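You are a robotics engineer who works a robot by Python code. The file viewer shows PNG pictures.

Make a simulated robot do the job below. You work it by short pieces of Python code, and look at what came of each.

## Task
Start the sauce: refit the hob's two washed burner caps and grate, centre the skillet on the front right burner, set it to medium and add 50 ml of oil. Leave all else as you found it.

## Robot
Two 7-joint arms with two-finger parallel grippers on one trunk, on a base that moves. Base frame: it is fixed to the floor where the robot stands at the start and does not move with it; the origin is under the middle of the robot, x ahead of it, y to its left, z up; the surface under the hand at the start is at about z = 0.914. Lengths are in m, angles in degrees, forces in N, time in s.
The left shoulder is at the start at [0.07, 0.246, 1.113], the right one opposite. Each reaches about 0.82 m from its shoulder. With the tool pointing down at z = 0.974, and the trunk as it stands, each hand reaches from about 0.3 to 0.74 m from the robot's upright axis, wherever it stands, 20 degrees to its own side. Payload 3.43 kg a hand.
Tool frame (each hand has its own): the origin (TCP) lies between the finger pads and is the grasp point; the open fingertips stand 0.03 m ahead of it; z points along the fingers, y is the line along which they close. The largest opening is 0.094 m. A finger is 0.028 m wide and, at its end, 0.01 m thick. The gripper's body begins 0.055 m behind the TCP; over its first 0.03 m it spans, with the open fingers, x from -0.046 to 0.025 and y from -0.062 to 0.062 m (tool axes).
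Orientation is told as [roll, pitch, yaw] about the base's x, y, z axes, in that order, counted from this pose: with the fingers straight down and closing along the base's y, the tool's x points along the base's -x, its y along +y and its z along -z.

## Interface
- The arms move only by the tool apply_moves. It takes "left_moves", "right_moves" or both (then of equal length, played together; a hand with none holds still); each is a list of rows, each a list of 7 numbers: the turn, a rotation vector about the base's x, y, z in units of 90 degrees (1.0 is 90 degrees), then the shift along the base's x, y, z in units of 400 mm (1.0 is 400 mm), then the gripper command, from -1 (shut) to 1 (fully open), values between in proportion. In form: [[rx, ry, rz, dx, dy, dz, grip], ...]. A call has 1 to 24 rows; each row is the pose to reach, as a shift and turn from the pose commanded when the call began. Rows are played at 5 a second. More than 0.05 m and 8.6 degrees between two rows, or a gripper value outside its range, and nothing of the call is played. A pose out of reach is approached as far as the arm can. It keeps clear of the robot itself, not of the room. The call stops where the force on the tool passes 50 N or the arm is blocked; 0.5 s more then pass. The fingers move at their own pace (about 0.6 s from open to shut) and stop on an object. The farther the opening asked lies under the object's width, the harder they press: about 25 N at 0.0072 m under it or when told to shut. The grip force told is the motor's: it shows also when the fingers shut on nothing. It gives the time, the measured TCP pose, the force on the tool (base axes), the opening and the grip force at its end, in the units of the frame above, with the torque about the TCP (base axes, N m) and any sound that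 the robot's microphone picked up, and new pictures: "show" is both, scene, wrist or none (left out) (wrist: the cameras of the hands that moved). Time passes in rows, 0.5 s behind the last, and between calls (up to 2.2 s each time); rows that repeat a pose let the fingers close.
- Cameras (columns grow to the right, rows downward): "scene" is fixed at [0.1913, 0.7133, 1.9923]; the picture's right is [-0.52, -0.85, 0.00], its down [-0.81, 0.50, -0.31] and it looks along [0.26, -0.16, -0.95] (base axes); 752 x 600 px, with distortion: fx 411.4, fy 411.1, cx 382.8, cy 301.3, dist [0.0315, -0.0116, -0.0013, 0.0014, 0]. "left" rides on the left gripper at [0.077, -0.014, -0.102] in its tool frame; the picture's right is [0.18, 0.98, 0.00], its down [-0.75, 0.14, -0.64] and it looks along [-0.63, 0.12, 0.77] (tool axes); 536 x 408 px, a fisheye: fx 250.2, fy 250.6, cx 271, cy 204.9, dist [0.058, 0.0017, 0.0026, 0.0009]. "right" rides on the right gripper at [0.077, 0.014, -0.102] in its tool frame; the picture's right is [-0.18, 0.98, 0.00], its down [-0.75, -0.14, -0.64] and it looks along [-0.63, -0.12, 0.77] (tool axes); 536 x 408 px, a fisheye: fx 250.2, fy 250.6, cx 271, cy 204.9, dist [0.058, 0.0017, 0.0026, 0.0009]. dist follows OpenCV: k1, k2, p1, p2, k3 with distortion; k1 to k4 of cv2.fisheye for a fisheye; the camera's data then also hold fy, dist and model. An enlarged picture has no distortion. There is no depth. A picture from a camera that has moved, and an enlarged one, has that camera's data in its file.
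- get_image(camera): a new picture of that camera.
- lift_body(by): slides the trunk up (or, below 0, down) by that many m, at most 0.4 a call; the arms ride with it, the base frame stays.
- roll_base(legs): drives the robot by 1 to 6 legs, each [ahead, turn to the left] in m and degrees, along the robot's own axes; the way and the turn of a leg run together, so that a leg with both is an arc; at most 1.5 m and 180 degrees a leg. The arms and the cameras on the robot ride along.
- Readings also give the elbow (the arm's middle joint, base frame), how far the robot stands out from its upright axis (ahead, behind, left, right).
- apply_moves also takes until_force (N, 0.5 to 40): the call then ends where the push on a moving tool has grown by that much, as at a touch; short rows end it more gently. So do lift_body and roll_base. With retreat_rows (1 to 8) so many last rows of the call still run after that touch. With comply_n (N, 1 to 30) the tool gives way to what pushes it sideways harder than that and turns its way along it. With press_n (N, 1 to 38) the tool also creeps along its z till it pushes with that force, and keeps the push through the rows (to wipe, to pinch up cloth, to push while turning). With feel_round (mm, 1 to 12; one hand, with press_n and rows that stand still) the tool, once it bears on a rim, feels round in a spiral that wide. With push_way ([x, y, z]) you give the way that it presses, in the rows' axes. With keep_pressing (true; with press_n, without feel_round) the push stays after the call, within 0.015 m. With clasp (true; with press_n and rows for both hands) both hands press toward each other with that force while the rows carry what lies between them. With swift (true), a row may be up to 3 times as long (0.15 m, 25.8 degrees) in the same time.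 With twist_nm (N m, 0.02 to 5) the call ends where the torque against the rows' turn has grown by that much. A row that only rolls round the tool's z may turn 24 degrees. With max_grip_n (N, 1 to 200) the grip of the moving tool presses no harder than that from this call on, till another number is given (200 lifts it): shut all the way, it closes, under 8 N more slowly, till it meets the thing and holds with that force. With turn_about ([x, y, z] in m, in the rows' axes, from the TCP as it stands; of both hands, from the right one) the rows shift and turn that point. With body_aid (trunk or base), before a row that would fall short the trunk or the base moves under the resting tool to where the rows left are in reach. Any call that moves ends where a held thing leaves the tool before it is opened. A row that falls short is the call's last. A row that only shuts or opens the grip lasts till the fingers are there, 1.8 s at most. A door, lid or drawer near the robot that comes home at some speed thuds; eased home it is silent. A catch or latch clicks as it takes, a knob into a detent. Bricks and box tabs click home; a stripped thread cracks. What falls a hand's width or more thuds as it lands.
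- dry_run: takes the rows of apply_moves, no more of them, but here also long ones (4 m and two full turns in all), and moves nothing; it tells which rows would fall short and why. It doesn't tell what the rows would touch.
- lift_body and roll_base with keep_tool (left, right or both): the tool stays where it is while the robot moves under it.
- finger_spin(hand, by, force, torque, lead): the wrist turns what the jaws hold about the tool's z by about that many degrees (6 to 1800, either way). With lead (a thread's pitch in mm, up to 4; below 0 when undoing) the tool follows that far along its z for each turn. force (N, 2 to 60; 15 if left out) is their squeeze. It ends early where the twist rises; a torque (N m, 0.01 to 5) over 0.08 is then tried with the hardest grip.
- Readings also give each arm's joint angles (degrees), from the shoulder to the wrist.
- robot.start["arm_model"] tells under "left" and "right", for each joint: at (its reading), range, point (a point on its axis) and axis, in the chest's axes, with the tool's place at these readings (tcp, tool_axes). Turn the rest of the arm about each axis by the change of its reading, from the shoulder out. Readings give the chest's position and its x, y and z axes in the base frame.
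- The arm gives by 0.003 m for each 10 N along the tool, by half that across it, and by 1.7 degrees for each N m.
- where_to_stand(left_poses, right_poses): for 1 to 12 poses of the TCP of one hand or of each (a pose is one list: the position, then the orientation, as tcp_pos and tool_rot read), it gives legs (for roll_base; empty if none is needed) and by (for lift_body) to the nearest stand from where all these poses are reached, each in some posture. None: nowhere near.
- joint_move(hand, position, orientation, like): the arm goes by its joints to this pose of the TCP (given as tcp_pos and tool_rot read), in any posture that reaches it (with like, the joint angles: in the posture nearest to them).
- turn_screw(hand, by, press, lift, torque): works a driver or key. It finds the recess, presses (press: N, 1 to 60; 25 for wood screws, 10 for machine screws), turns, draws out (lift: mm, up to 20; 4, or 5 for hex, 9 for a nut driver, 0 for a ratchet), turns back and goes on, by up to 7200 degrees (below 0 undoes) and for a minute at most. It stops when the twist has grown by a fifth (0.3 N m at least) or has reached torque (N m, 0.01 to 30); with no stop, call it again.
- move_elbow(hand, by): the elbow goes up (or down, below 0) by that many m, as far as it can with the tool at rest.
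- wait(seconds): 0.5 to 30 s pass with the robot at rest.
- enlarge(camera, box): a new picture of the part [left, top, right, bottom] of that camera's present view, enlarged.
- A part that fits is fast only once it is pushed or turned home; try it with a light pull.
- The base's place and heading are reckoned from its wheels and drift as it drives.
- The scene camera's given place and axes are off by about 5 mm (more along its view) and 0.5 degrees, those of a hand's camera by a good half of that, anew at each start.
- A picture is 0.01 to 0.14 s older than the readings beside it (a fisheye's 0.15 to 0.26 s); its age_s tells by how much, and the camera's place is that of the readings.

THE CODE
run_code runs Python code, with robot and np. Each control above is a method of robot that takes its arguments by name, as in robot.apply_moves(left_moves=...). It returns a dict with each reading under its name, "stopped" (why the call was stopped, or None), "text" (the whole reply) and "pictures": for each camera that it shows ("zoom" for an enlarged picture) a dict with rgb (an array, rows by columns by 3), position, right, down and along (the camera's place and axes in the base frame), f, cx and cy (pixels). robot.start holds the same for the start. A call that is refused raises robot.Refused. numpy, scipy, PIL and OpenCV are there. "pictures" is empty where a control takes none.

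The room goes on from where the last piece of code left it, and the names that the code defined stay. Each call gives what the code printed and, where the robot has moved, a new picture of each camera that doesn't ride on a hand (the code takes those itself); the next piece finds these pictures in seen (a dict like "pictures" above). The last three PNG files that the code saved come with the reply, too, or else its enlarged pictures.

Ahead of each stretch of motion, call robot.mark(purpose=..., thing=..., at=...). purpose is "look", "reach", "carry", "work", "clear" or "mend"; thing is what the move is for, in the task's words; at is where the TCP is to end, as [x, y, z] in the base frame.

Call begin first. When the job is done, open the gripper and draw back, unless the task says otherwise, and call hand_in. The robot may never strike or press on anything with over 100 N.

Request:
begin()

```text
The code runs in /workdir/runs/start0.
time_s: 0.0
left_tcp_pos: [0.3797, 0.4481, 1.1604]
left_tool_rot: [0.0, 0.0, 0.0]
left_ft_force: [0.4, -0.2, -0.1]
left_moment: [0.02, 0.01, -0.02]
left_finger_gap: 0.0943
left_grasp_force: 0.0
left_joint angles: [169.6, -10.6, -43.7, 102.5, 42.9, -92.8, -18.3]
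left_elbow: [0.1426, 0.2107, 1.3938]
right_tcp_pos: [0.4876, -0.0303, 1.2167]
right_tool_rot: [0.1, 0.0, -0.2]
right_ft_force: [0.3, 0.6, 0.2]
right_moment: [0.02, -0.01, 0.01]
right_finger_gap: 0.0941
right_grasp_force: 0.0
right_joint angles: [137.2, 11.2, 70.8, 66.8, 90.4, 126.9, -172.5]
right_elbow: [0.2733, -0.2752, 1.3183]
trunk travel left (down, up): [-0.693, 0.147]
robot x, y, heading: [0.0003, 0.0026, 0.0]
stands out: [0.543, 0.272, 0.509, 0.352]
chest position: [0.0002, -0.0002, 1.1134]
chest axes: [[1.0, 0.0, -0.0001], [0.0, 1.0, -0.0001], [0.0001, 0.0001, 1.0]]
at 0 s; pictures: scene
```

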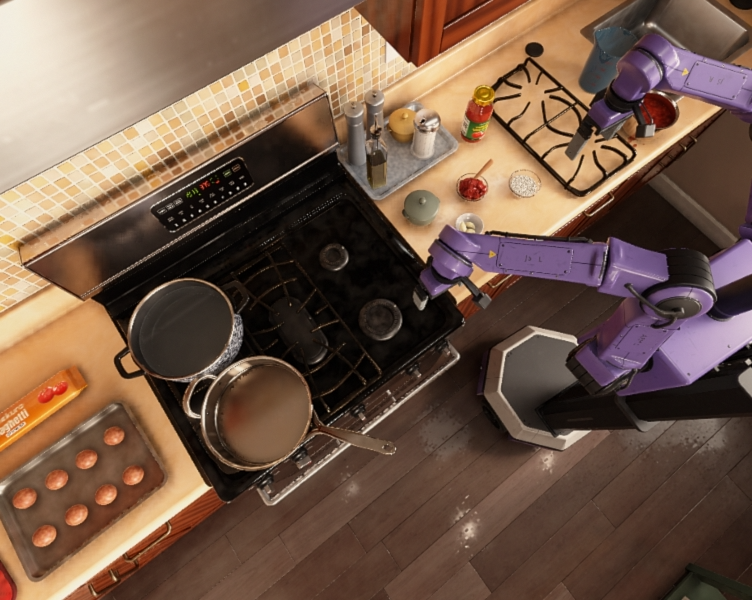

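```python
from PIL import Image
import cv2
print(robot.start.keys())
print({k:v for k,v in robot.start['pictures']['scene'].items() if k!='rgb'})
print(robot.start['arm_model'])
def save(p,name):
    Image.fromarray(p['rgb'] if isinstance(p,dict) else p).save(name)
L0=robot.get_image(camera='left'); R0=robot.get_image(camera='right')
print(L0['text'])
L0=L0['pictures']['left']; R0=R0['pictures']['right']
print({k:v for k,v in L0.items() if k!='rgb'})
save(L0,'l.png'); save(R0,'r.png')
z=robot.enlarge(camera='scene',box=[440,0,700,210]); print(z['text']); Z1=z['pictures']['zoom']; save(Z1,'z.png')
print({k:v for k,v in Z1.items() if k!='rgb'})
```

```text
dict_keys(['stopped', 'text', 'time_s', 'left_tcp_pos', 'left_tool_rot', 'left_ft_force', 'left_moment', 'left_finger_gap', 'left_grasp_force', 'left_joint angles', 'left_elbow', 'right_tcp_pos', 'right_tool_rot', 'right_ft_force', 'right_moment', 'right_finger_gap', 'right_grasp_force', 'right_joint angles', 'right_elbow', 'trunk travel left (down, up)', 'robot x, y, heading', 'stands out', 'chest position', 'chest axes', 'pictures', 'arm_model'])
{'position': array([0.1913, 0.7133, 1.9923]), 'right': array([-0.5246, -0.8514,  0.    ]), 'down': array([-0.8101,  0.4992, -0.3075]), 'along': array([ 0.2618, -0.1613, -0.9516]), 'f': 411.4, 'cx': 382.8, 'cy': 301.3, 'fy': 411.1, 'dist': array([ 0.0315, -0.0116, -0.0013,  0.0014,  0.    ]), 'model': 'radial', 'age_s': 0.073}
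{'left': {'at': [169.6, -10.63, -43.75, 102.48, 42.91, -92.79, -18.35], 'range': [[-66.0, 170.0], [-23.0, 147.0], [-147.0, 147.0], [2.0, 144.0], [-164.0, 164.0], [-164.0, 164.0], [-172.0, 172.0]], 'point': [[0.0699, 0.177, 0.0001], [0.0699, 0.2462, 0.0001], [0.0853, 0.2301, 0.0841], [0.1429, 0.2129, 0.2799], [0.2253, 0.2872, 0.285], [0.3795, 0.4472, 0.2364], [0.3796, 0.4472, 0.1814]], 'axis': [[0.0, -1.0, -0.0001], [-0.9836, 0.0, 0.1804], [-0.1773, 0.1846, -0.9667], [-0.6561, 0.71, 0.2559], [-0.6779, -0.7034, 0.2135], [0.2725, -0.8218, 0.5004], [-0.0005, 0.0001, 1.0]], 'slides': [False, False, False, False, False, False, False], 'tcp': [0.3796, 0.4472, 0.0464], 'tool_axes': [[-1.0, -0.0002, -0.0005], [-0.0002, 1.0, -0.0001], [0.0005, -0.0001, -1.0]]}, 'right': {'at': [137.22, 11.19, 70.8, 66.83, 90.43, 126.86, -172.46], 'range': [[-66.0, 170.0], [-23.0, 147.0], [-147.0, 147.0], [2.0, 144.0], [-164.0, 164.0], [-164.0, 164.0], [-172.0, 172.0]], 'point': [[0.0699, -0.1772, 0.0001], [0.0699, -0.2464, 0.0001], [0.1277, -0.2632, 0.0626], [0.2736, -0.2751, 0.2059], [0.3516, -0.2082, 0.2482], [0.4877, -0.0319, 0.2941], [0.4877, -0.0318, 0.2391]], 'axis': [[0.0, -1.0, -0.0001], [0.7341, 0.0001, -0.6791], [0.6662, -0.1941, 0.7201], [-0.6499, 0.3226, 0.6882], [0.5985, 0.7753, 0.2018], [-0.1105, 0.8601, -0.4981], [0.0004, 0.0025, -1.0]], 'slides': [False, False, False, False, False, False, False], 'tcp': [0.4877, -0.0314, 0.1041], 'tool_axes': [[-1.0, 0.0035, -0.0004], [0.0035, 1.0, 0.0025], [0.0004, 0.0025, -1.0]]}}
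taken
{'position': array([0.3008, 0.4326, 1.2611]), 'right': array([-1.84e-01,  9.83e-01, -4.00e-04]), 'down': array([0.7537, 0.1413, 0.6418]), 'along': array([ 0.631 ,  0.1178, -0.7668]), 'f': 250.2, 'cx': 271.0, 'cy': 204.9, 'fy': 250.6, 'dist': array([0.058 , 0.0017, 0.0026, 0.0009]), 'model': 'fisheye', 'age_s': 0.221}
2.89 times; it has an f, cx and cy of its own
{'position': array([0.1913, 0.7133, 1.9923]), 'right': array([-0.5246, -0.8514,  0.    ]), 'down': array([-0.8101,  0.4992, -0.3075]), 'along': array([ 0.2618, -0.1613, -0.9516]), 'f': 1190.2, 'cx': -155.4, 'cy': 857.7, 'age_s': 0.073}
at 0 s; pictures: l.png, r.png, z.png
```

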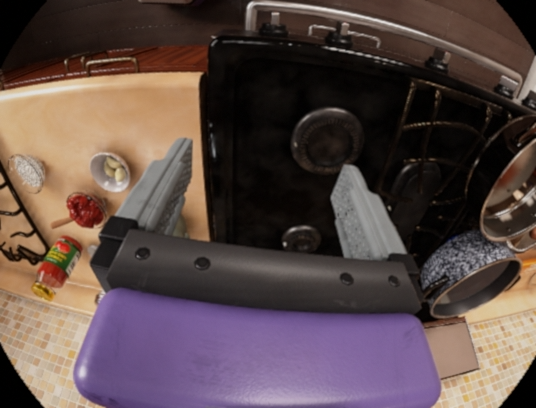

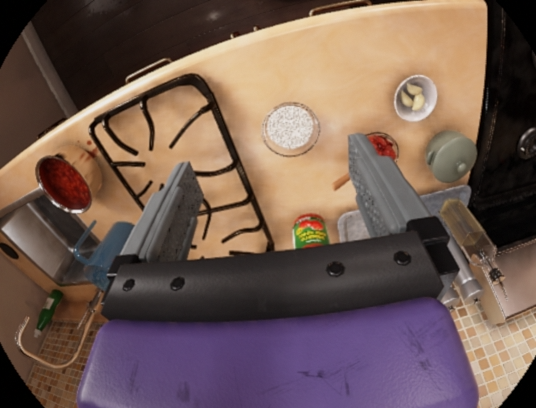

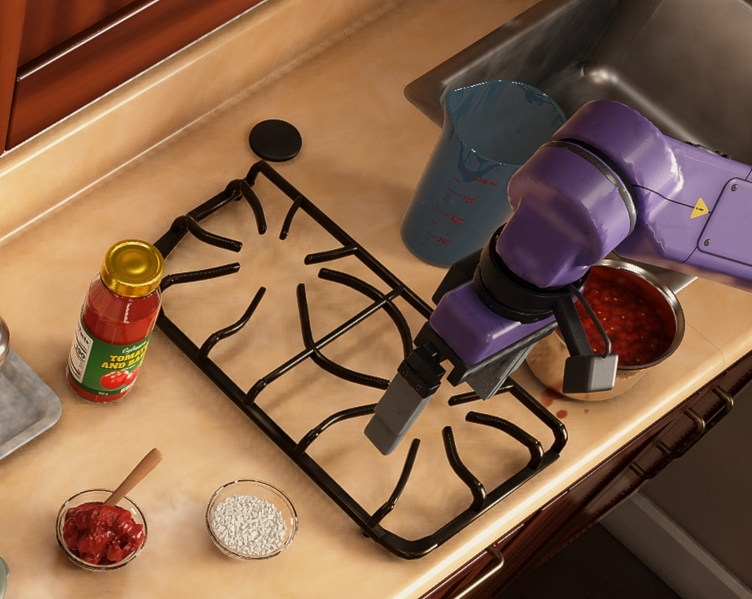

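```python
def zoom(cam,box,name):
    z=robot.enlarge(camera=cam,box=box)['pictures']['zoom']; save(z,name); return z
Z2=zoom('scene',[320,70,520,230],'z2.png')
Z3=zoom('scene',[280,190,480,350],'z3.png')
Z4=zoom('scene',[160,310,460,540],'z4.png')
```

```text
at 0 s; pictures: z2.png, z3.png, z4.png
```

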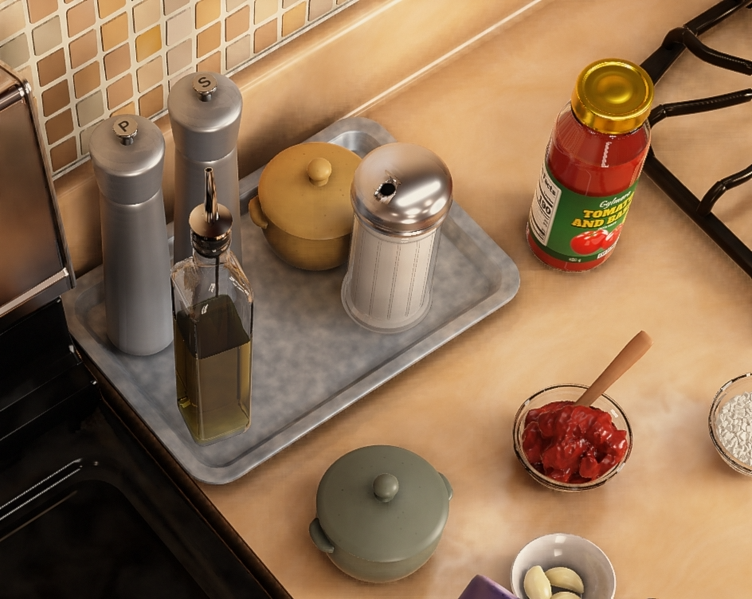

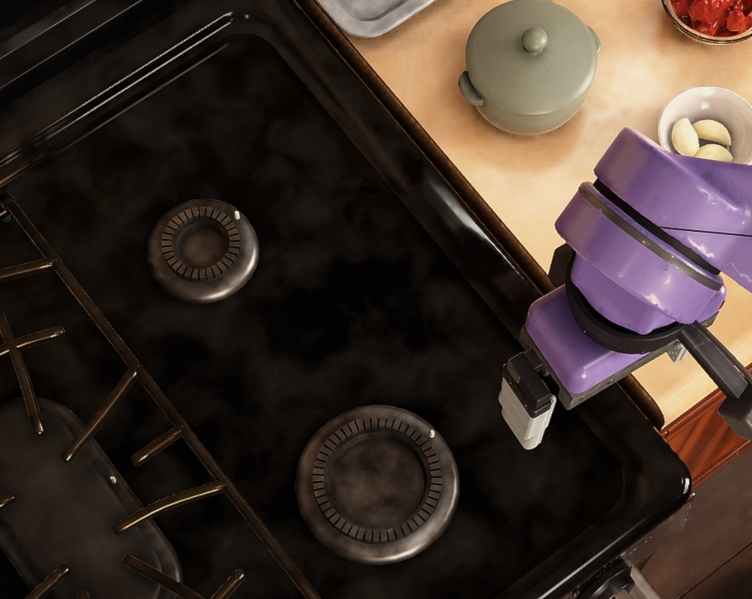

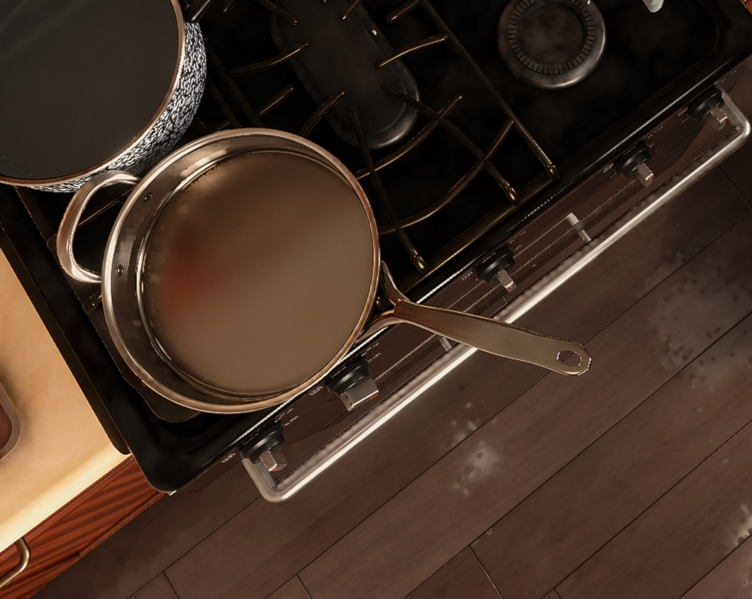

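```python
Z5=zoom('scene',[600,0,752,120],'z2.png')
Z6=zoom('right',[0,150,180,350],'z3.png')
Z7=zoom('left',[220,0,420,100],'z4.png')
```

```text
at 0 s; pictures: z2.png, z3.png, z4.png
```

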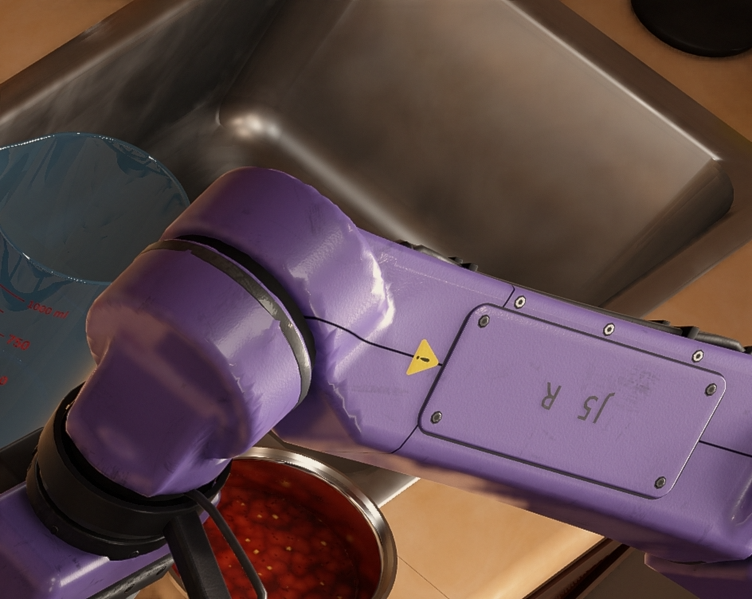

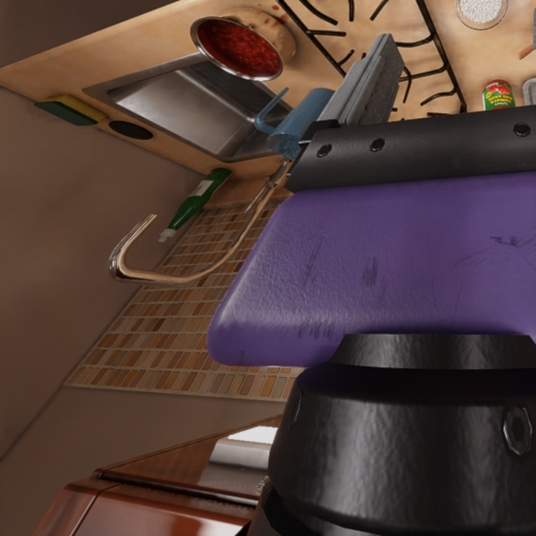

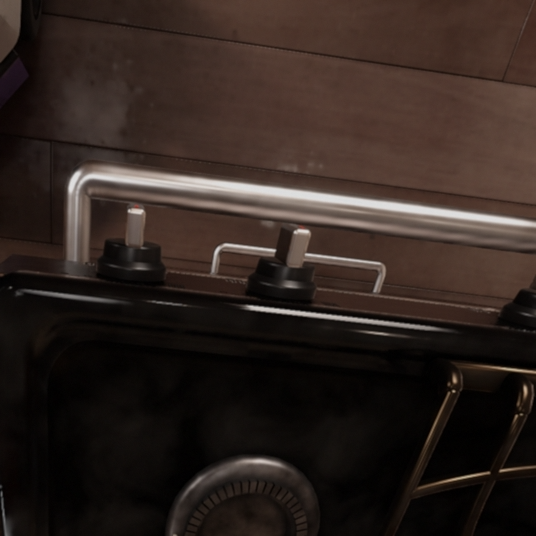

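```python
from scipy.spatial.transform import Rotation as Rot
np.set_printoptions(precision=4,suppress=True,linewidth=150)
def Kof(p): return np.array([[p['f'],0,p['cx']],[0,p.get('fy',p['f']),p['cy']],[0,0,1.]])
def ray(p,u,v):
    pt=np.array([[[u,v]]],float)
    m=p.get('model')
    if m=='fisheye':
        xd=(u-p['cx'])/p['f']; yd=(v-p['cy'])/p['fy']; td=np.hypot(xd,yd); t=td
        k=p['dist']
        for _ in range(30):
            f=t*(1+k[0]*t**2+k[1]*t**4+k[2]*t**6+k[3]*t**8)-td
            df=1+3*k[0]*t**2+5*k[1]*t**4+7*k[2]*t**6+9*k[3]*t**8
            t-=f/df
        s=np.sin(t)/max(td,1e-9)
        d=xd*s*p['right']+yd*s*p['down']+np.cos(t)*p['along']
    else:
        if m=='radial': x,y=cv2.undistortPoints(pt,Kof(p),np.array(p['dist']))[0,0]
        else: x=(u-p['cx'])/p['f']; y=(v-p['cy'])/p.get('fy',p['f'])
        d=x*np.array(p['right'])+y*np.array(p['down'])+np.array(p['along'])
    return d/np.linalg.norm(d)
def onz(p,u,v,z):
    d=ray(p,u,v); o=np.array(p['position']); return o+d*(z-o[2])/d[2]
def onplane(p,u,v,ax,val):
    d=ray(p,u,v); o=np.array(p['position']); return o+d*(val-o[ax])/d[ax]
def proj(p,X):
    X=np.atleast_2d(np.array(X,float))-p['position']
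    c=np.stack([X@p['right'],X@p['down'],X@p['along']],1)
    m=p.get('model')
    if m=='fisheye':
        r=np.hypot(c[:,0],c[:,1]); t=np.arctan2(r,c[:,2]); k=p['dist']
        td=t*(1+k[0]*t**2+k[1]*t**4+k[2]*t**6+k[3]*t**8)
        o=np.stack([p['f']*td*c[:,0]/r+p['cx'],p['fy']*td*c[:,1]/r+p['cy']],1)
    elif m=='radial':
        o=cv2.projectPoints(c,np.zeros(3),np.zeros(3),Kof(p),np.array(p['dist']))[0][:,0]
    else: o=np.stack([p['f']*c[:,0]/c[:,2]+p['cx'],p.get('fy',p['f'])*c[:,1]/c[:,2]+p['cy']],1)
    return o
def tri(*obs):
    A=np.zeros((3,3));b=np.zeros(3)
    for p,u,v in obs:
        d=ray(p,u,v);M=np.eye(3)-np.outer(d,d);A+=M;b+=M@p['position']
    X=np.linalg.solve(A,b)
    return X,[round(float(np.linalg.norm(np.cross(X-p['position'],ray(p,u,v)))),4) for p,u,v in obs]
S0=robot.start['pictures']['scene']
print('small cap',onz(Z1,275,138,0.922),onz(Z1,249,138,.922),onz(Z1,302,138,.922))
print('big cap',tri((Z5,710,5),(Z6,131,129)), onz(Z5,710,5,.922),onz(Z6,131,129,.922))
print('front burner',tri((Z3,377,479),(L0,329,139)))
print('rear burner',tri((Z3,202,241),(L0,301,239)))
print('grate corners',[onz(Z1,*q,.94) for q in [(262,163),(570,432),(410,561),(125,283)]])
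print('grate corner',tri((Z1,411,552),(R0,196,77)),tri((Z1,563,432),(R0,93,125)))
print('garlic', tri((Z2,563,578),(R0,414,90)),tri((Z2,563,578),(L0,113,163)))
Z8=zoom('right',[70,50,290,270],'z2.png')
Z9=zoom('left',[195,30,425,260],'z3.png')
Z10=zoom('scene',[480,40,650,205],'z4.png')
```

```text
small cap [ 0.9768 -0.3645  0.922 ] [ 0.9929 -0.3385  0.922 ] [ 0.9602 -0.3915  0.922 ]
big cap (array([ 0.7606, -1.1012,  0.9273]), [0.0005, 0.0005]) [ 0.7639 -1.11    0.922 ] [ 0.7649 -1.1161  0.922 ]
front burner (array([0.4559, 0.5583, 0.8841]), [0.0023, 0.0023])
rear burner (array([0.6935, 0.5736, 0.8871]), [0.0002, 0.0002])
grate corners [array([ 0.9418, -0.3106,  0.94  ]), array([ 0.4811, -0.3604,  0.94  ]), array([ 0.4493, -0.1168,  0.94  ]), array([ 0.8849, -0.0767,  0.94  ])]
grate corner (array([ 0.461 , -0.1445,  0.9153]), [0.0021, 0.0021]) (array([ 0.4671, -0.2984,  0.9978]), [0.0029, 0.0029])
garlic (array([0.5397, 0.2016, 0.9311]), [0.0091, 0.0091]) (array([0.5635, 0.1761, 0.8858]), [0.0026, 0.0026])
at 0 s; pictures: z2.png, z3.png, z4.png
```

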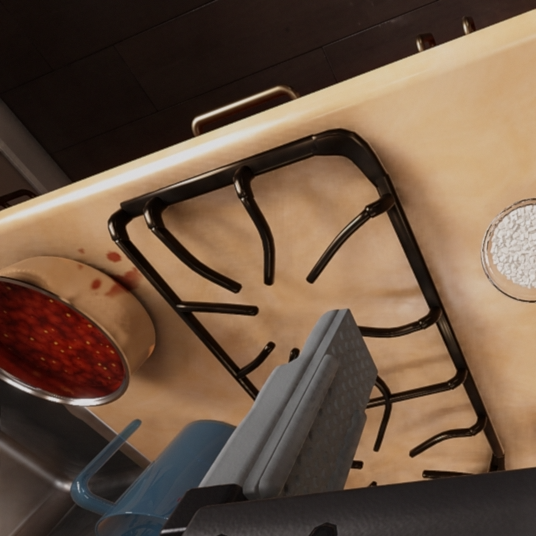

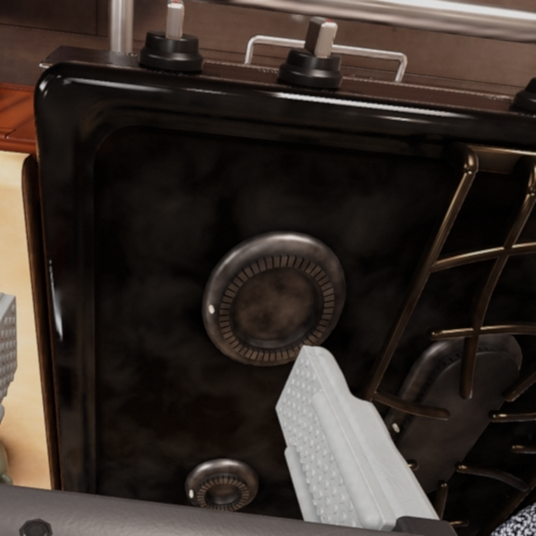

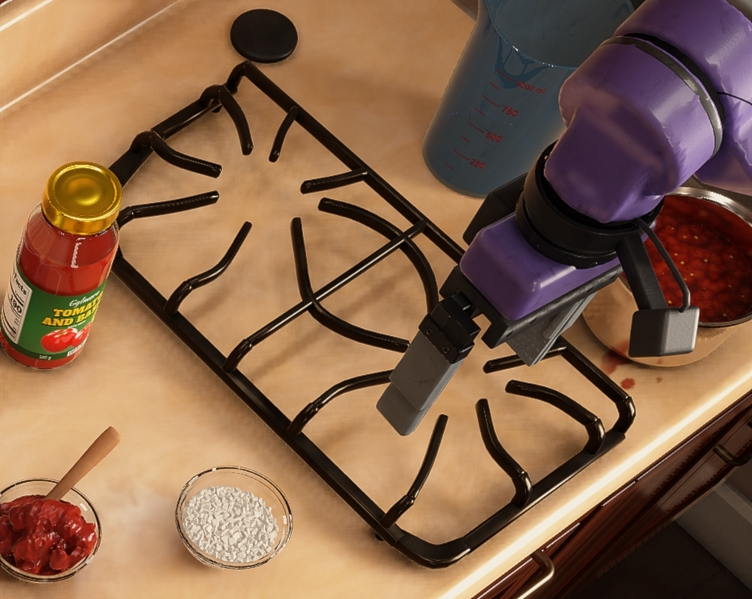

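```python
def gam(p,g=0.55):
    a=p['rgb'] if isinstance(p,dict) else p
    return (255*(a/255.)**g).astype(np.uint8)
Z11=zoom('scene',[485,35,605,135],'z2.png'); save(gam(Z11,0.7),'z2.png')
Z12=zoom('scene',[525,110,645,206],'z3.png'); save(gam(Z12,0.7),'z3.png')
Z13=zoom('scene',[200,160,480,440],'z4.png'); save(gam(Z13,0.5),'z4.png')
```

```text
at 0 s; pictures: z2.png, z3.png, z4.png
```

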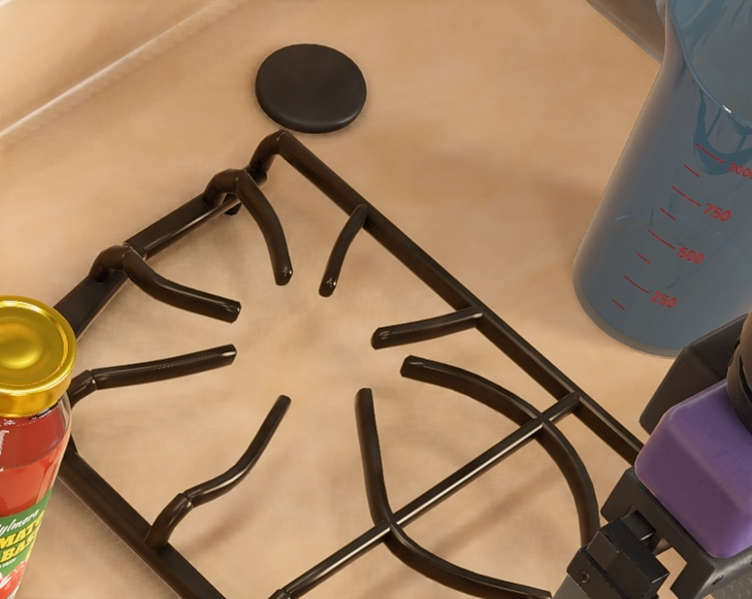

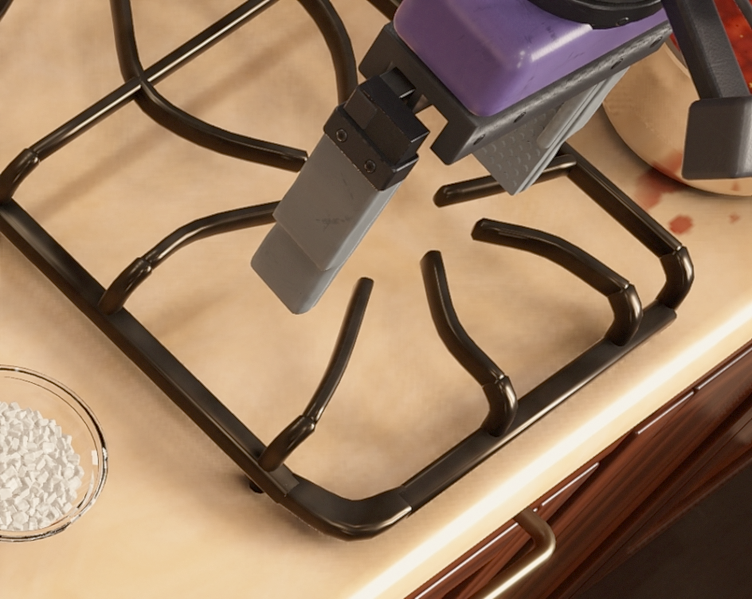

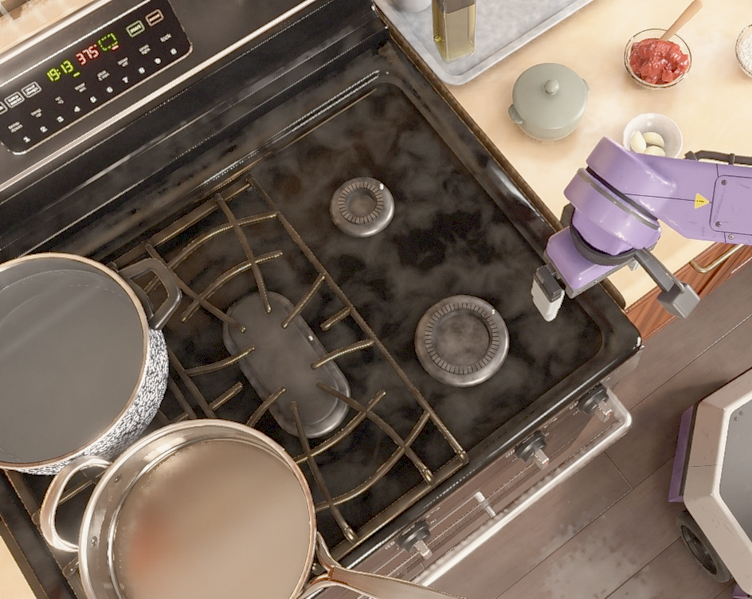

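```python
Z14=zoom('scene',[370,310,480,400],'z2.png'); save(gam(Z14,0.6),'z2.png')
Z15=zoom('scene',[290,350,400,440],'z3.png'); save(gam(Z15,0.6),'z3.png')
Z16=zoom('scene',[170,400,330,520],'z4.png'); save(gam(Z16,0.5),'z4.png')
```

```text
at 0 s; pictures: z2.png, z3.png, z4.png
```

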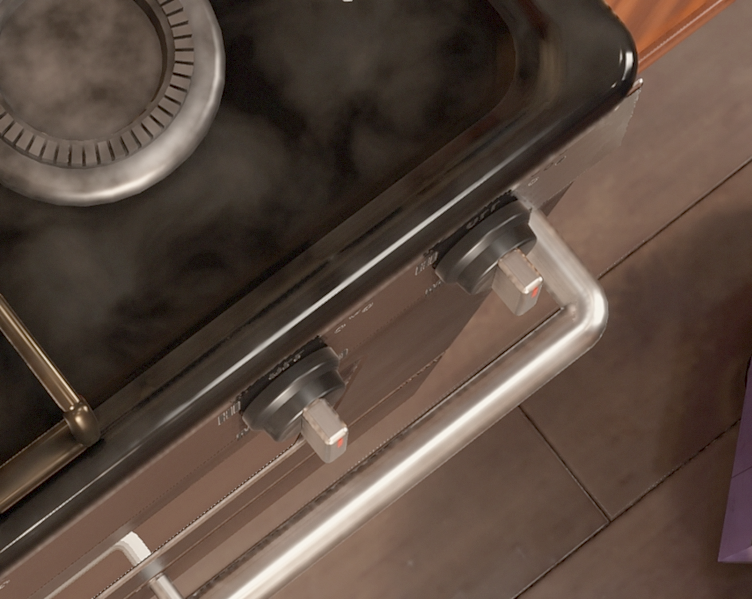

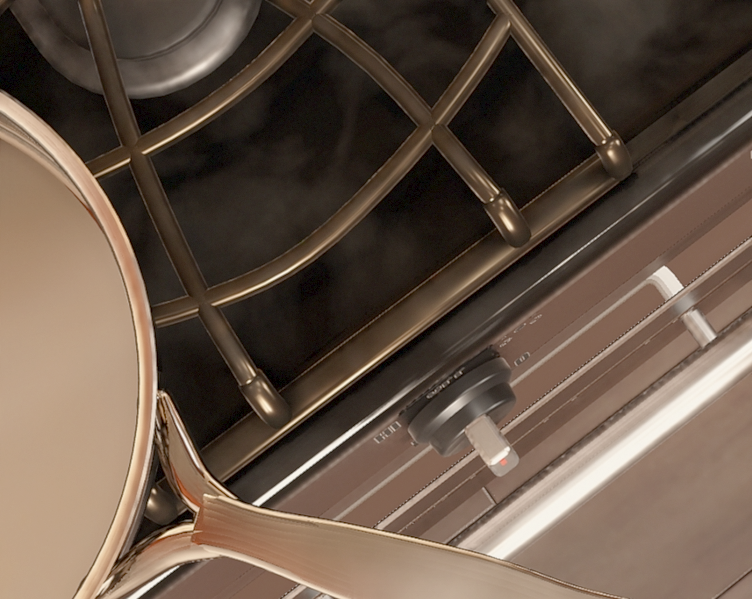

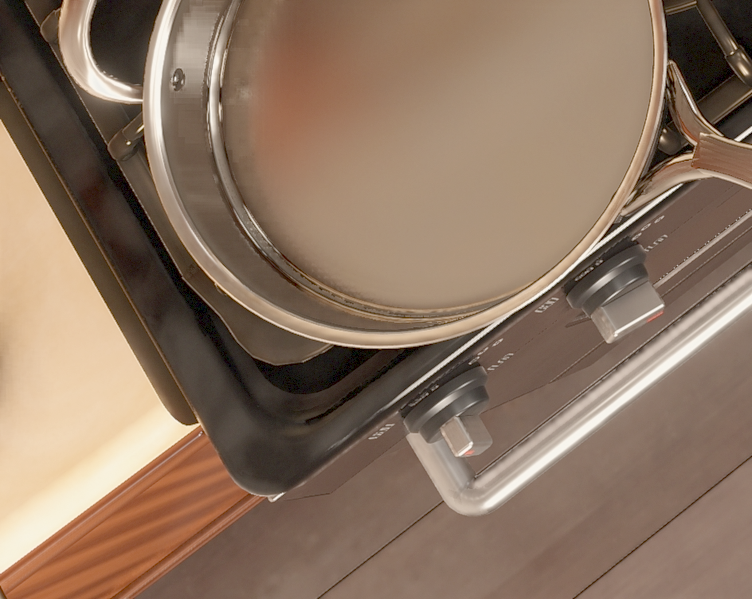

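```python
def ortho(p,x0,x1,y0,y1,z,res=0.001,g=0.6,grid=0.05,name=None):
    # picture: up=+x, left=+y
    xs=np.arange(x1,x0,-res); ys=np.arange(y1,y0,-res)
    X,Y=np.meshgrid(xs,ys,indexing='ij')
    P=np.stack([X.ravel(),Y.ravel(),np.full(X.size,z)],1)
    uv=proj(p,P).reshape(X.shape+(2,)).astype(np.float32)
    im=gam(cv2.remap(p['rgb'],uv[...,0],uv[...,1],cv2.INTER_CUBIC),g).copy()
    if grid:
        ov=im.copy()
        for x in np.arange(np.ceil(x0/grid)*grid,x1,grid):
            r=int(round((x1-x)/res)); cv2.line(ov,(0,r),(im.shape[1],r),(0,255,255),1)
        for y in np.arange(np.ceil(y0/grid)*grid,y1,grid):
            c=int(round((y1-y)/res)); cv2.line(ov,(c,0),(c,im.shape[0]),(0,255,255),1)
        im=cv2.addWeighted(im,0.75,ov,0.25,0)
        for x in np.arange(np.ceil(x0/grid)*grid,x1,grid):
            r=int(round((x1-x)/res)); cv2.putText(im,'%.2f'%x,(0,r-2),0,0.4,(0,255,0),1)
        for y in np.arange(np.ceil(y0/grid)*grid,y1,grid):
            c=int(round((y1-y)/res)); cv2.putText(im,'%.2f'%y,(c+1,12),0,0.4,(0,255,0),1)
    if name: save(im,name)
    return im
ZH=zoom('scene',[215,165,475,420],'t.png')
ortho(Z10,0.40,1.05,-0.5,0.0,0.945,res=0.0007,name='a.png')
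ortho(ZH,0.25,0.95,0.33,0.95,0.905,res=0.0007,g=0.45,name='b.png')
ortho(S0,-0.3,1.2,-1.3,1.5,0.914,res=0.002,g=0.8,grid=0.1,name='c.png');
```

```text
at 0 s; pictures: a.png, b.png, c.png
```

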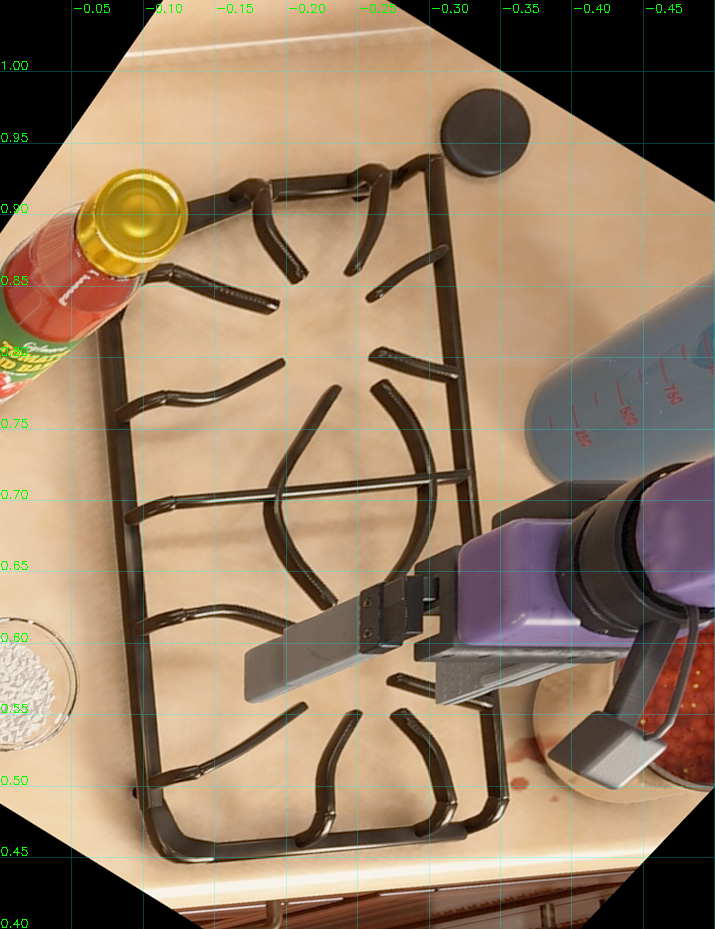

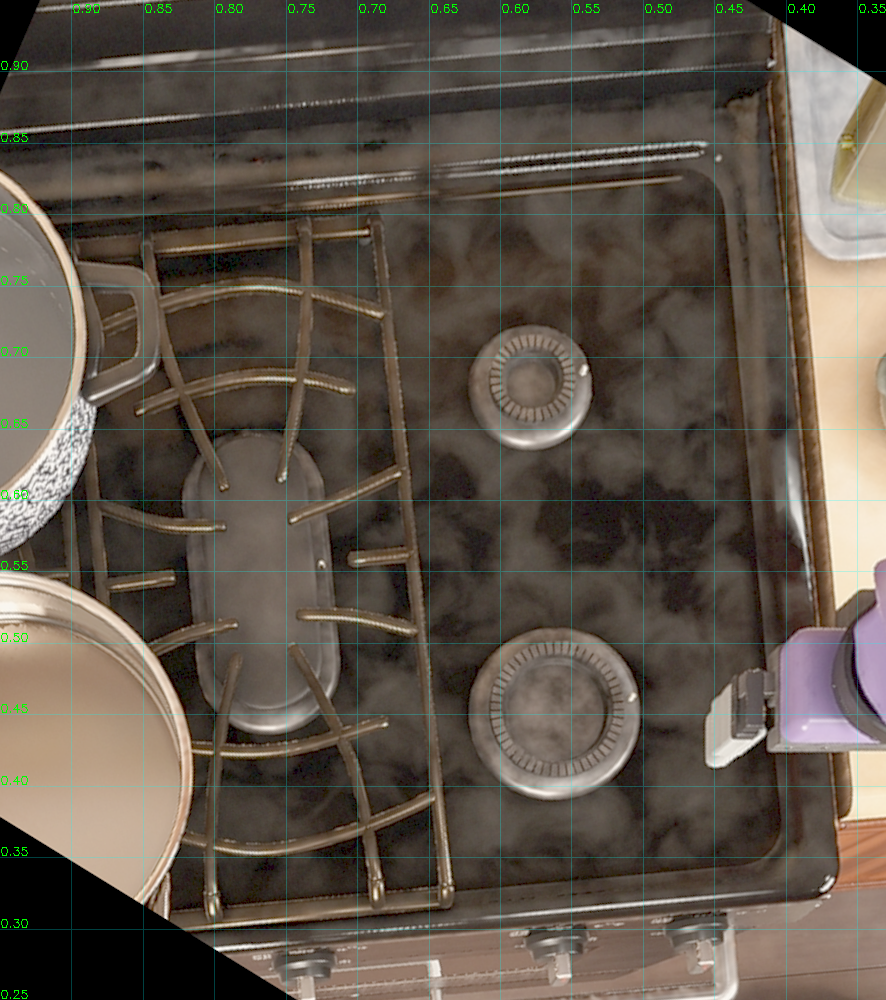

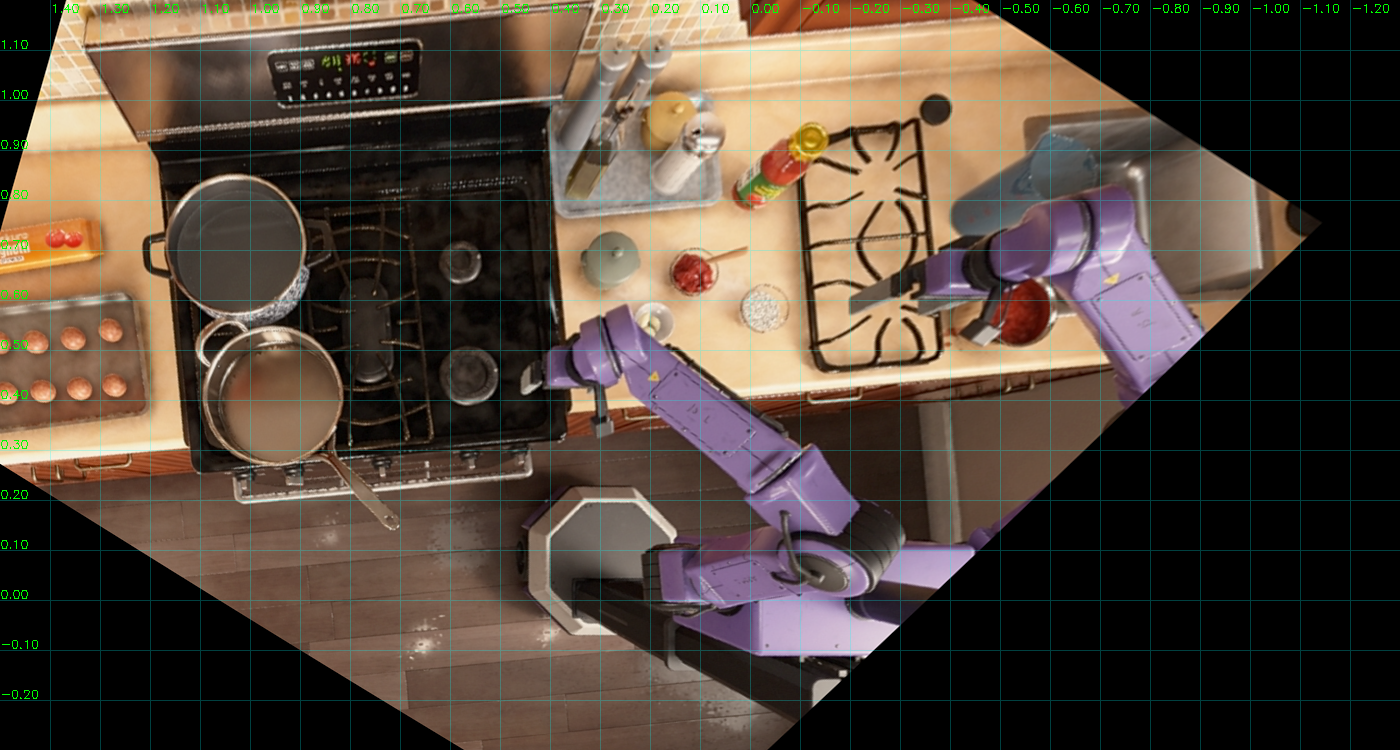

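```python
KA=np.radians(6.0)
RK=Rot.from_euler('z',KA).as_matrix()
def toK(X): return np.array(X)@RK
def toB(U): return RK@np.array(U,float)
def onK(p,u,v,ax,val):
    d=toK(ray(p,u,v)); o=toK(p['position']); return o+d*(val-o[ax])/d[ax]
print('counter edge',[onK(S0,*q,2,.914) for q in [(40,598),(212,490),(460,303),(600,198),(720,110)]])
print('cab corner',onK(S0,420,66,1,0.32),onK(S0,420,66,2,1.37),onK(S0,357,8,2,1.37),onK(S0,520,2,2,1.37))
print('hood',onK(S0,357,6,1,0.32),onK(S0,0,192,1,1.08))
print('wall/counter corner R',onK(Z6,0,85,2,.914),onK(Z6,205,176,2,.914))
print('sponge',onK(Z6,80,108,2,.93),'soap',onK(Z6,219,175,2,.92),'cap',onK(Z6,131,129,2,.922),onK(Z6,109,124,2,.922),onK(Z6,153,135,2,.922))
print('base',[onK(S0,*q,2,.3) for q in [(528,326),(492,348),(483,392),(513,437),(560,450),(575,337)]],[onK(S0,*q,2,.1) for q in [(486,350),(477,392),(484,408),(500,432)]])
print('oven handle corner',toK(tri((Z14,590,322),(Z7,82,178))[0]),tri((Z14,590,322),(Z7,82,178))[1])
print('knob R red',toK(tri((Z14,535,291),(Z7,136,206))[0]),tri((Z14,535,291),(Z7,136,206))[1])
print('knob 2 red',toK(tri((Z14,341,443),(Z7,302,228))[0]))
a=zoom('right',[0,200,70,330],'z2.png')
b=zoom('right',[400,150,536,330],'z3.png')
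c=zoom('left',[400,60,536,320],'z4.png')
ZRa,ZRb,ZLc=a,b,c
```

```text
counter edge [array([0.4574, 1.4963, 0.914 ]), array([0.4148, 1.0882, 0.914 ]), array([0.4074, 0.3118, 0.914 ]), array([ 0.4026, -0.2283,  0.914 ]), array([ 0.3932, -0.7531,  0.914 ])]
cab corner [0.6521 0.32   1.503 ] [0.7574 0.2196 1.37  ] [0.9511 0.2269 1.37  ] [ 0.7599 -0.0434  1.37  ]
hood [0.8126 0.32   1.4987] [1.2747 1.08   1.1113]
wall/counter corner R [ 0.4259 -1.3003  0.914 ] [ 0.9501 -1.319   0.914 ]
sponge [ 0.5354 -1.1817  0.93  ] soap [ 0.9518 -1.2385  0.92  ] cap [ 0.6441 -1.1899  0.922 ] [ 0.6084 -1.2217  0.922 ] [ 0.6853 -1.1629  0.922 ]
base [array([ 0.2367, -0.0625,  0.3   ]), array([0.2589, 0.1209, 0.3   ]), array([0.1479, 0.271 , 0.3   ]), array([-0.0501,  0.2941,  0.3   ]), array([-0.1932,  0.1843,  0.3   ]), array([ 0.0837, -0.1834,  0.3   ])] [array([0.2681, 0.0821, 0.1   ]), array([0.1504, 0.2428, 0.1   ]), array([0.0795, 0.2649, 0.1   ]), array([-0.0381,  0.2779,  0.1   ])]
oven handle corner [0.3025 0.3588 0.6784] [0.0004, 0.0004]
knob R red [0.3231 0.4044 0.8196] [0.0004, 0.0004]
knob 2 red [0.3244 0.514  0.8303]
at 0 s; pictures: z2.png, z3.png, z4.png
```

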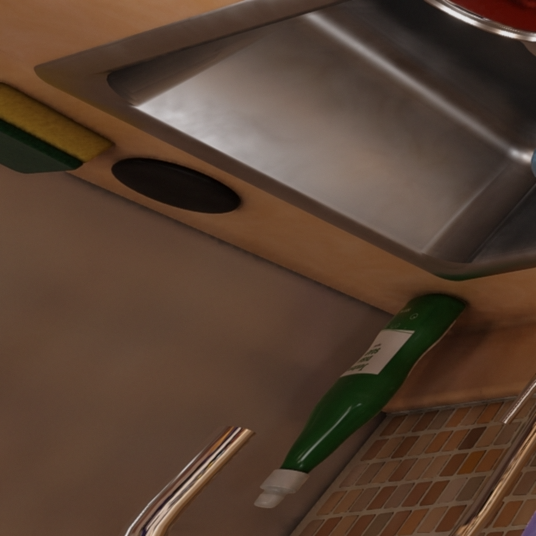

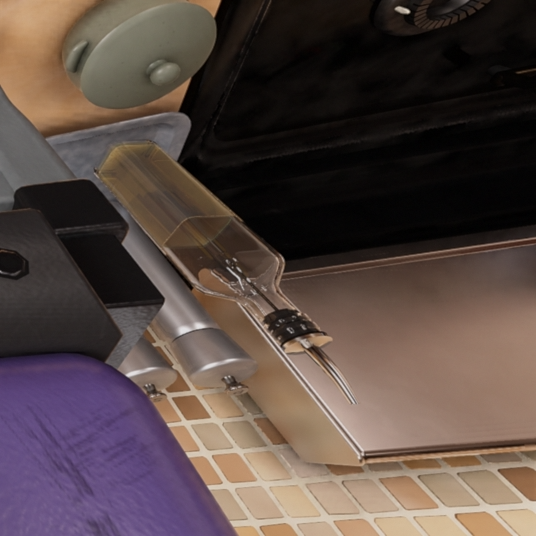

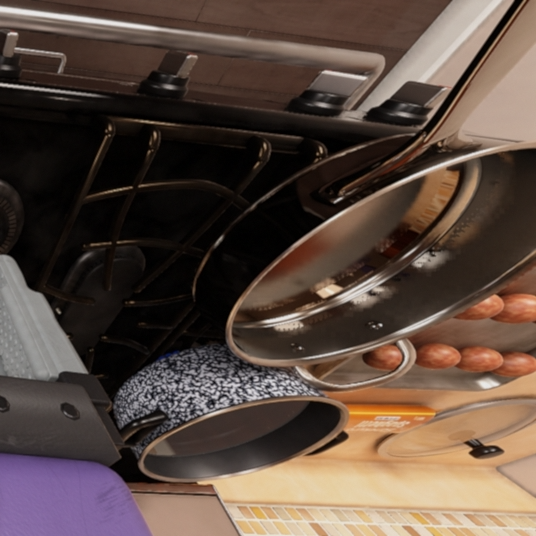

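```python
ZB=zoom('scene',[712,0,752,32],'a.png'); save(gam(ZB,0.5),'a.png')
ZS=zoom('scene',[514,34,554,66],'b.png'); save(gam(ZS,0.5),'b.png')
ZRc=zoom('right',[0,236,30,266],'c.png'); save(gam(ZRc,0.6),'c.png')
def fitcirc(P):
    P=np.array(P)[:,:2]; A=np.c_[2*P,np.ones(len(P))]; s=np.linalg.lstsq(A,(P**2).sum(1),rcond=None)[0]
    r=np.sqrt(s[2]+s[0]**2+s[1]**2); return s[:2],2*r,np.std(np.linalg.norm(P-s[:2],axis=1))
def blob(p,seed,thr,ch=0):
    m=(cv2.GaussianBlur(p['rgb'][...,ch],(0,0),1)<thr).astype(np.uint8)
    n,l=cv2.connectedComponents(m); m=(l==l[seed[1],seed[0]]).astype(np.uint8)
    c=max(cv2.findContours(m,cv2.RETR_EXTERNAL,cv2.CHAIN_APPROX_NONE)[0],key=len)[:,0]
    h,w=m.shape
    return np.array([q for q in c if 3<q[0]<w-4 and 3<q[1]<h-4])
for p,s in [(ZB,(560,80)),(ZS,(376,290)),(ZRc,(170,270))]:
    print(p['rgb'][s[1],s[0]],p['rgb'][330,700 if p is not ZRc else 400])
```

```text
[14 10  6] [104  63  30]
[26 19 14] [177 128  84]
[18 13 10] [106  68  39]
at 0 s; pictures: a.png, b.png, c.png
```

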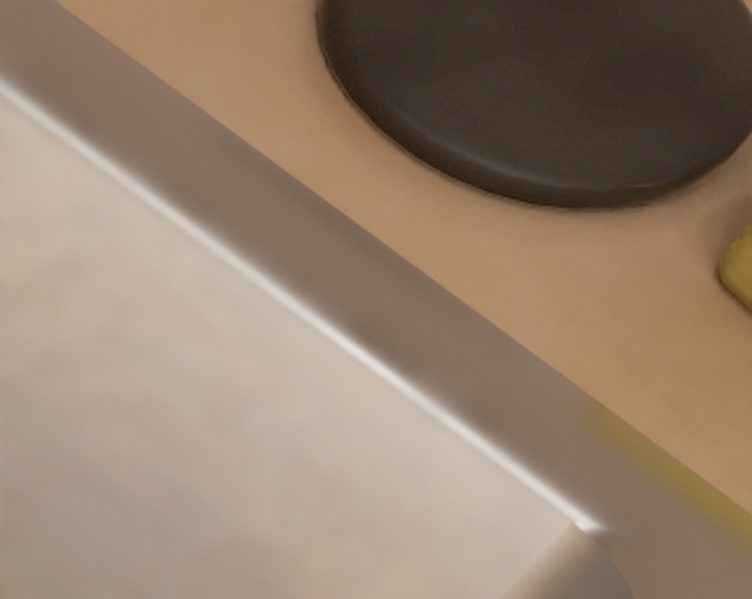

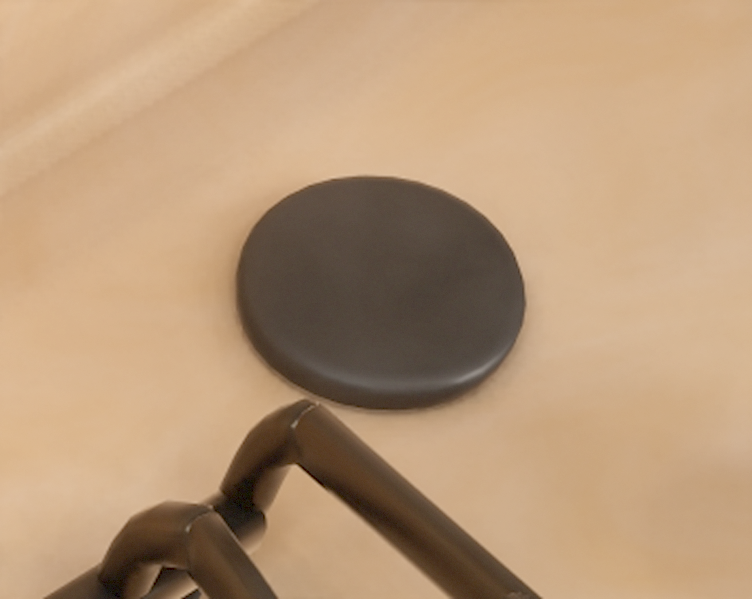

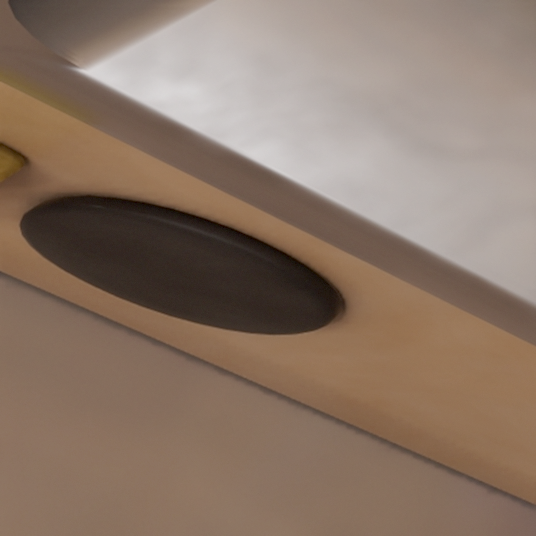

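```python
for p,s,t in [(ZB,(560,80),50),(ZS,(376,290),70),(ZRc,(170,270),50)]:
    c=blob(p,s,t); P=np.array([onz(p,u,v,0.918) for u,v in c])
    cc,D,sd=fitcirc(P); d=cc-p['position'][:2]; d/=np.linalg.norm(d); n=np.array([-d[1],d[0]])
    print(cc,D,sd,'width across view',np.ptp(P[:,:2]@n),'along',np.ptp(P[:,:2]@d), toK([*cc,0]))
print('spout tip',tri((Z2,209,171),(ZRb,354,403)),'collar',tri((Z2,211,218),(ZRb,308,343)))
print('tap tip ray',toK(ray(ZRa,238,432)),toK(ZRa['position']))
for v in (-0.8,-0.88,-0.95): print(onK(ZRa,238,432,1,v),onK(Z6,112,265,1,v),onK(Z6,200,275,1,v),onK(Z6,280,180,1,v))
print('sink',[onK(Z6,*q,2,.914) for q in [(83,90),(228,162)]],[onK(Z1,*q,2,.914) for q in [(404,90),(697,277)]])
print('jug base',onK(Z1,455,225,2,.914),'top',onK(Z1,503,120,2,1.08))
print('saucepan',onK(Z1,590,350,2,.914),onK(Z1,615,315,2,1.0))
print('jar',onK(Z2,568,232,2,.914),onK(Z2,612,90,2,1.08))
print('upper cab', onK(Z6,97,470,2,1.37),onK(Z6,280,410,2,1.37),onK(Z6,66,385,1,-1.3),onK(Z6,290,393,0,1.05))
```

```text
[ 0.7686 -1.1098] 0.09808896284133263 0.0005215014359526701 width across view 0.0930532278713101 along 0.09338690826061535 [ 0.6484 -1.1841  0.    ]
[ 0.9762 -0.3661] 0.06456925538247098 0.0009335473213931913 width across view 0.06164550719951656 along 0.06689351684235567 [ 0.9326 -0.4661  0.    ]
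[ 0.7744 -1.134 ] 0.10664879602439939 0.002122721658502855 width across view 0.09698878967313224 along 0.11180323048707863 [ 0.6516 -1.2087  0.    ]
spout tip (array([0.8242, 0.3444, 1.1806]), [0.0011, 0.0011]) collar (array([0.8197, 0.3464, 1.1407]), [0.0007, 0.0007])
tap tip ray [ 0.3659 -0.9125 -0.1829] [ 0.4044 -0.0583  1.318 ]
[ 0.7018 -0.8     1.1693] [ 0.7101 -0.8     1.2426] [ 0.8564 -0.8     1.2388] [ 0.8965 -0.8     1.0184]
[ 0.7339 -0.88    1.1533] [ 0.743  -0.88    1.2345] [ 0.9051 -0.88    1.2302] [ 0.9496 -0.88    0.9861]
[ 0.7619 -0.95    1.1392] [ 0.7719 -0.95    1.2274] [ 0.9477 -0.95    1.2227] [ 0.9961 -0.95    0.9578]
sink [array([ 0.4985, -1.1229,  0.914 ]), array([ 0.8916, -1.1215,  0.914 ])] [array([ 0.8982, -0.6488,  0.914 ]), array([ 0.4985, -0.7076,  0.914 ])]
jug base [ 0.7175 -0.5458  0.914 ] top [ 0.7116 -0.4927  1.08  ]
saucepan [ 0.5046 -0.5351  0.914 ] [ 0.4993 -0.4912  1.    ]
jar [ 0.814  -0.0852  0.914 ] [ 0.8047 -0.0754  1.08  ]
upper cab [ 0.5911 -0.339   1.37  ] [ 0.7408 -0.3569  1.37  ] [ 1.0315 -1.3     1.4048] [ 1.05   -0.6216  1.3987]
at 0 s; pictures: none, as the robot has not moved
```

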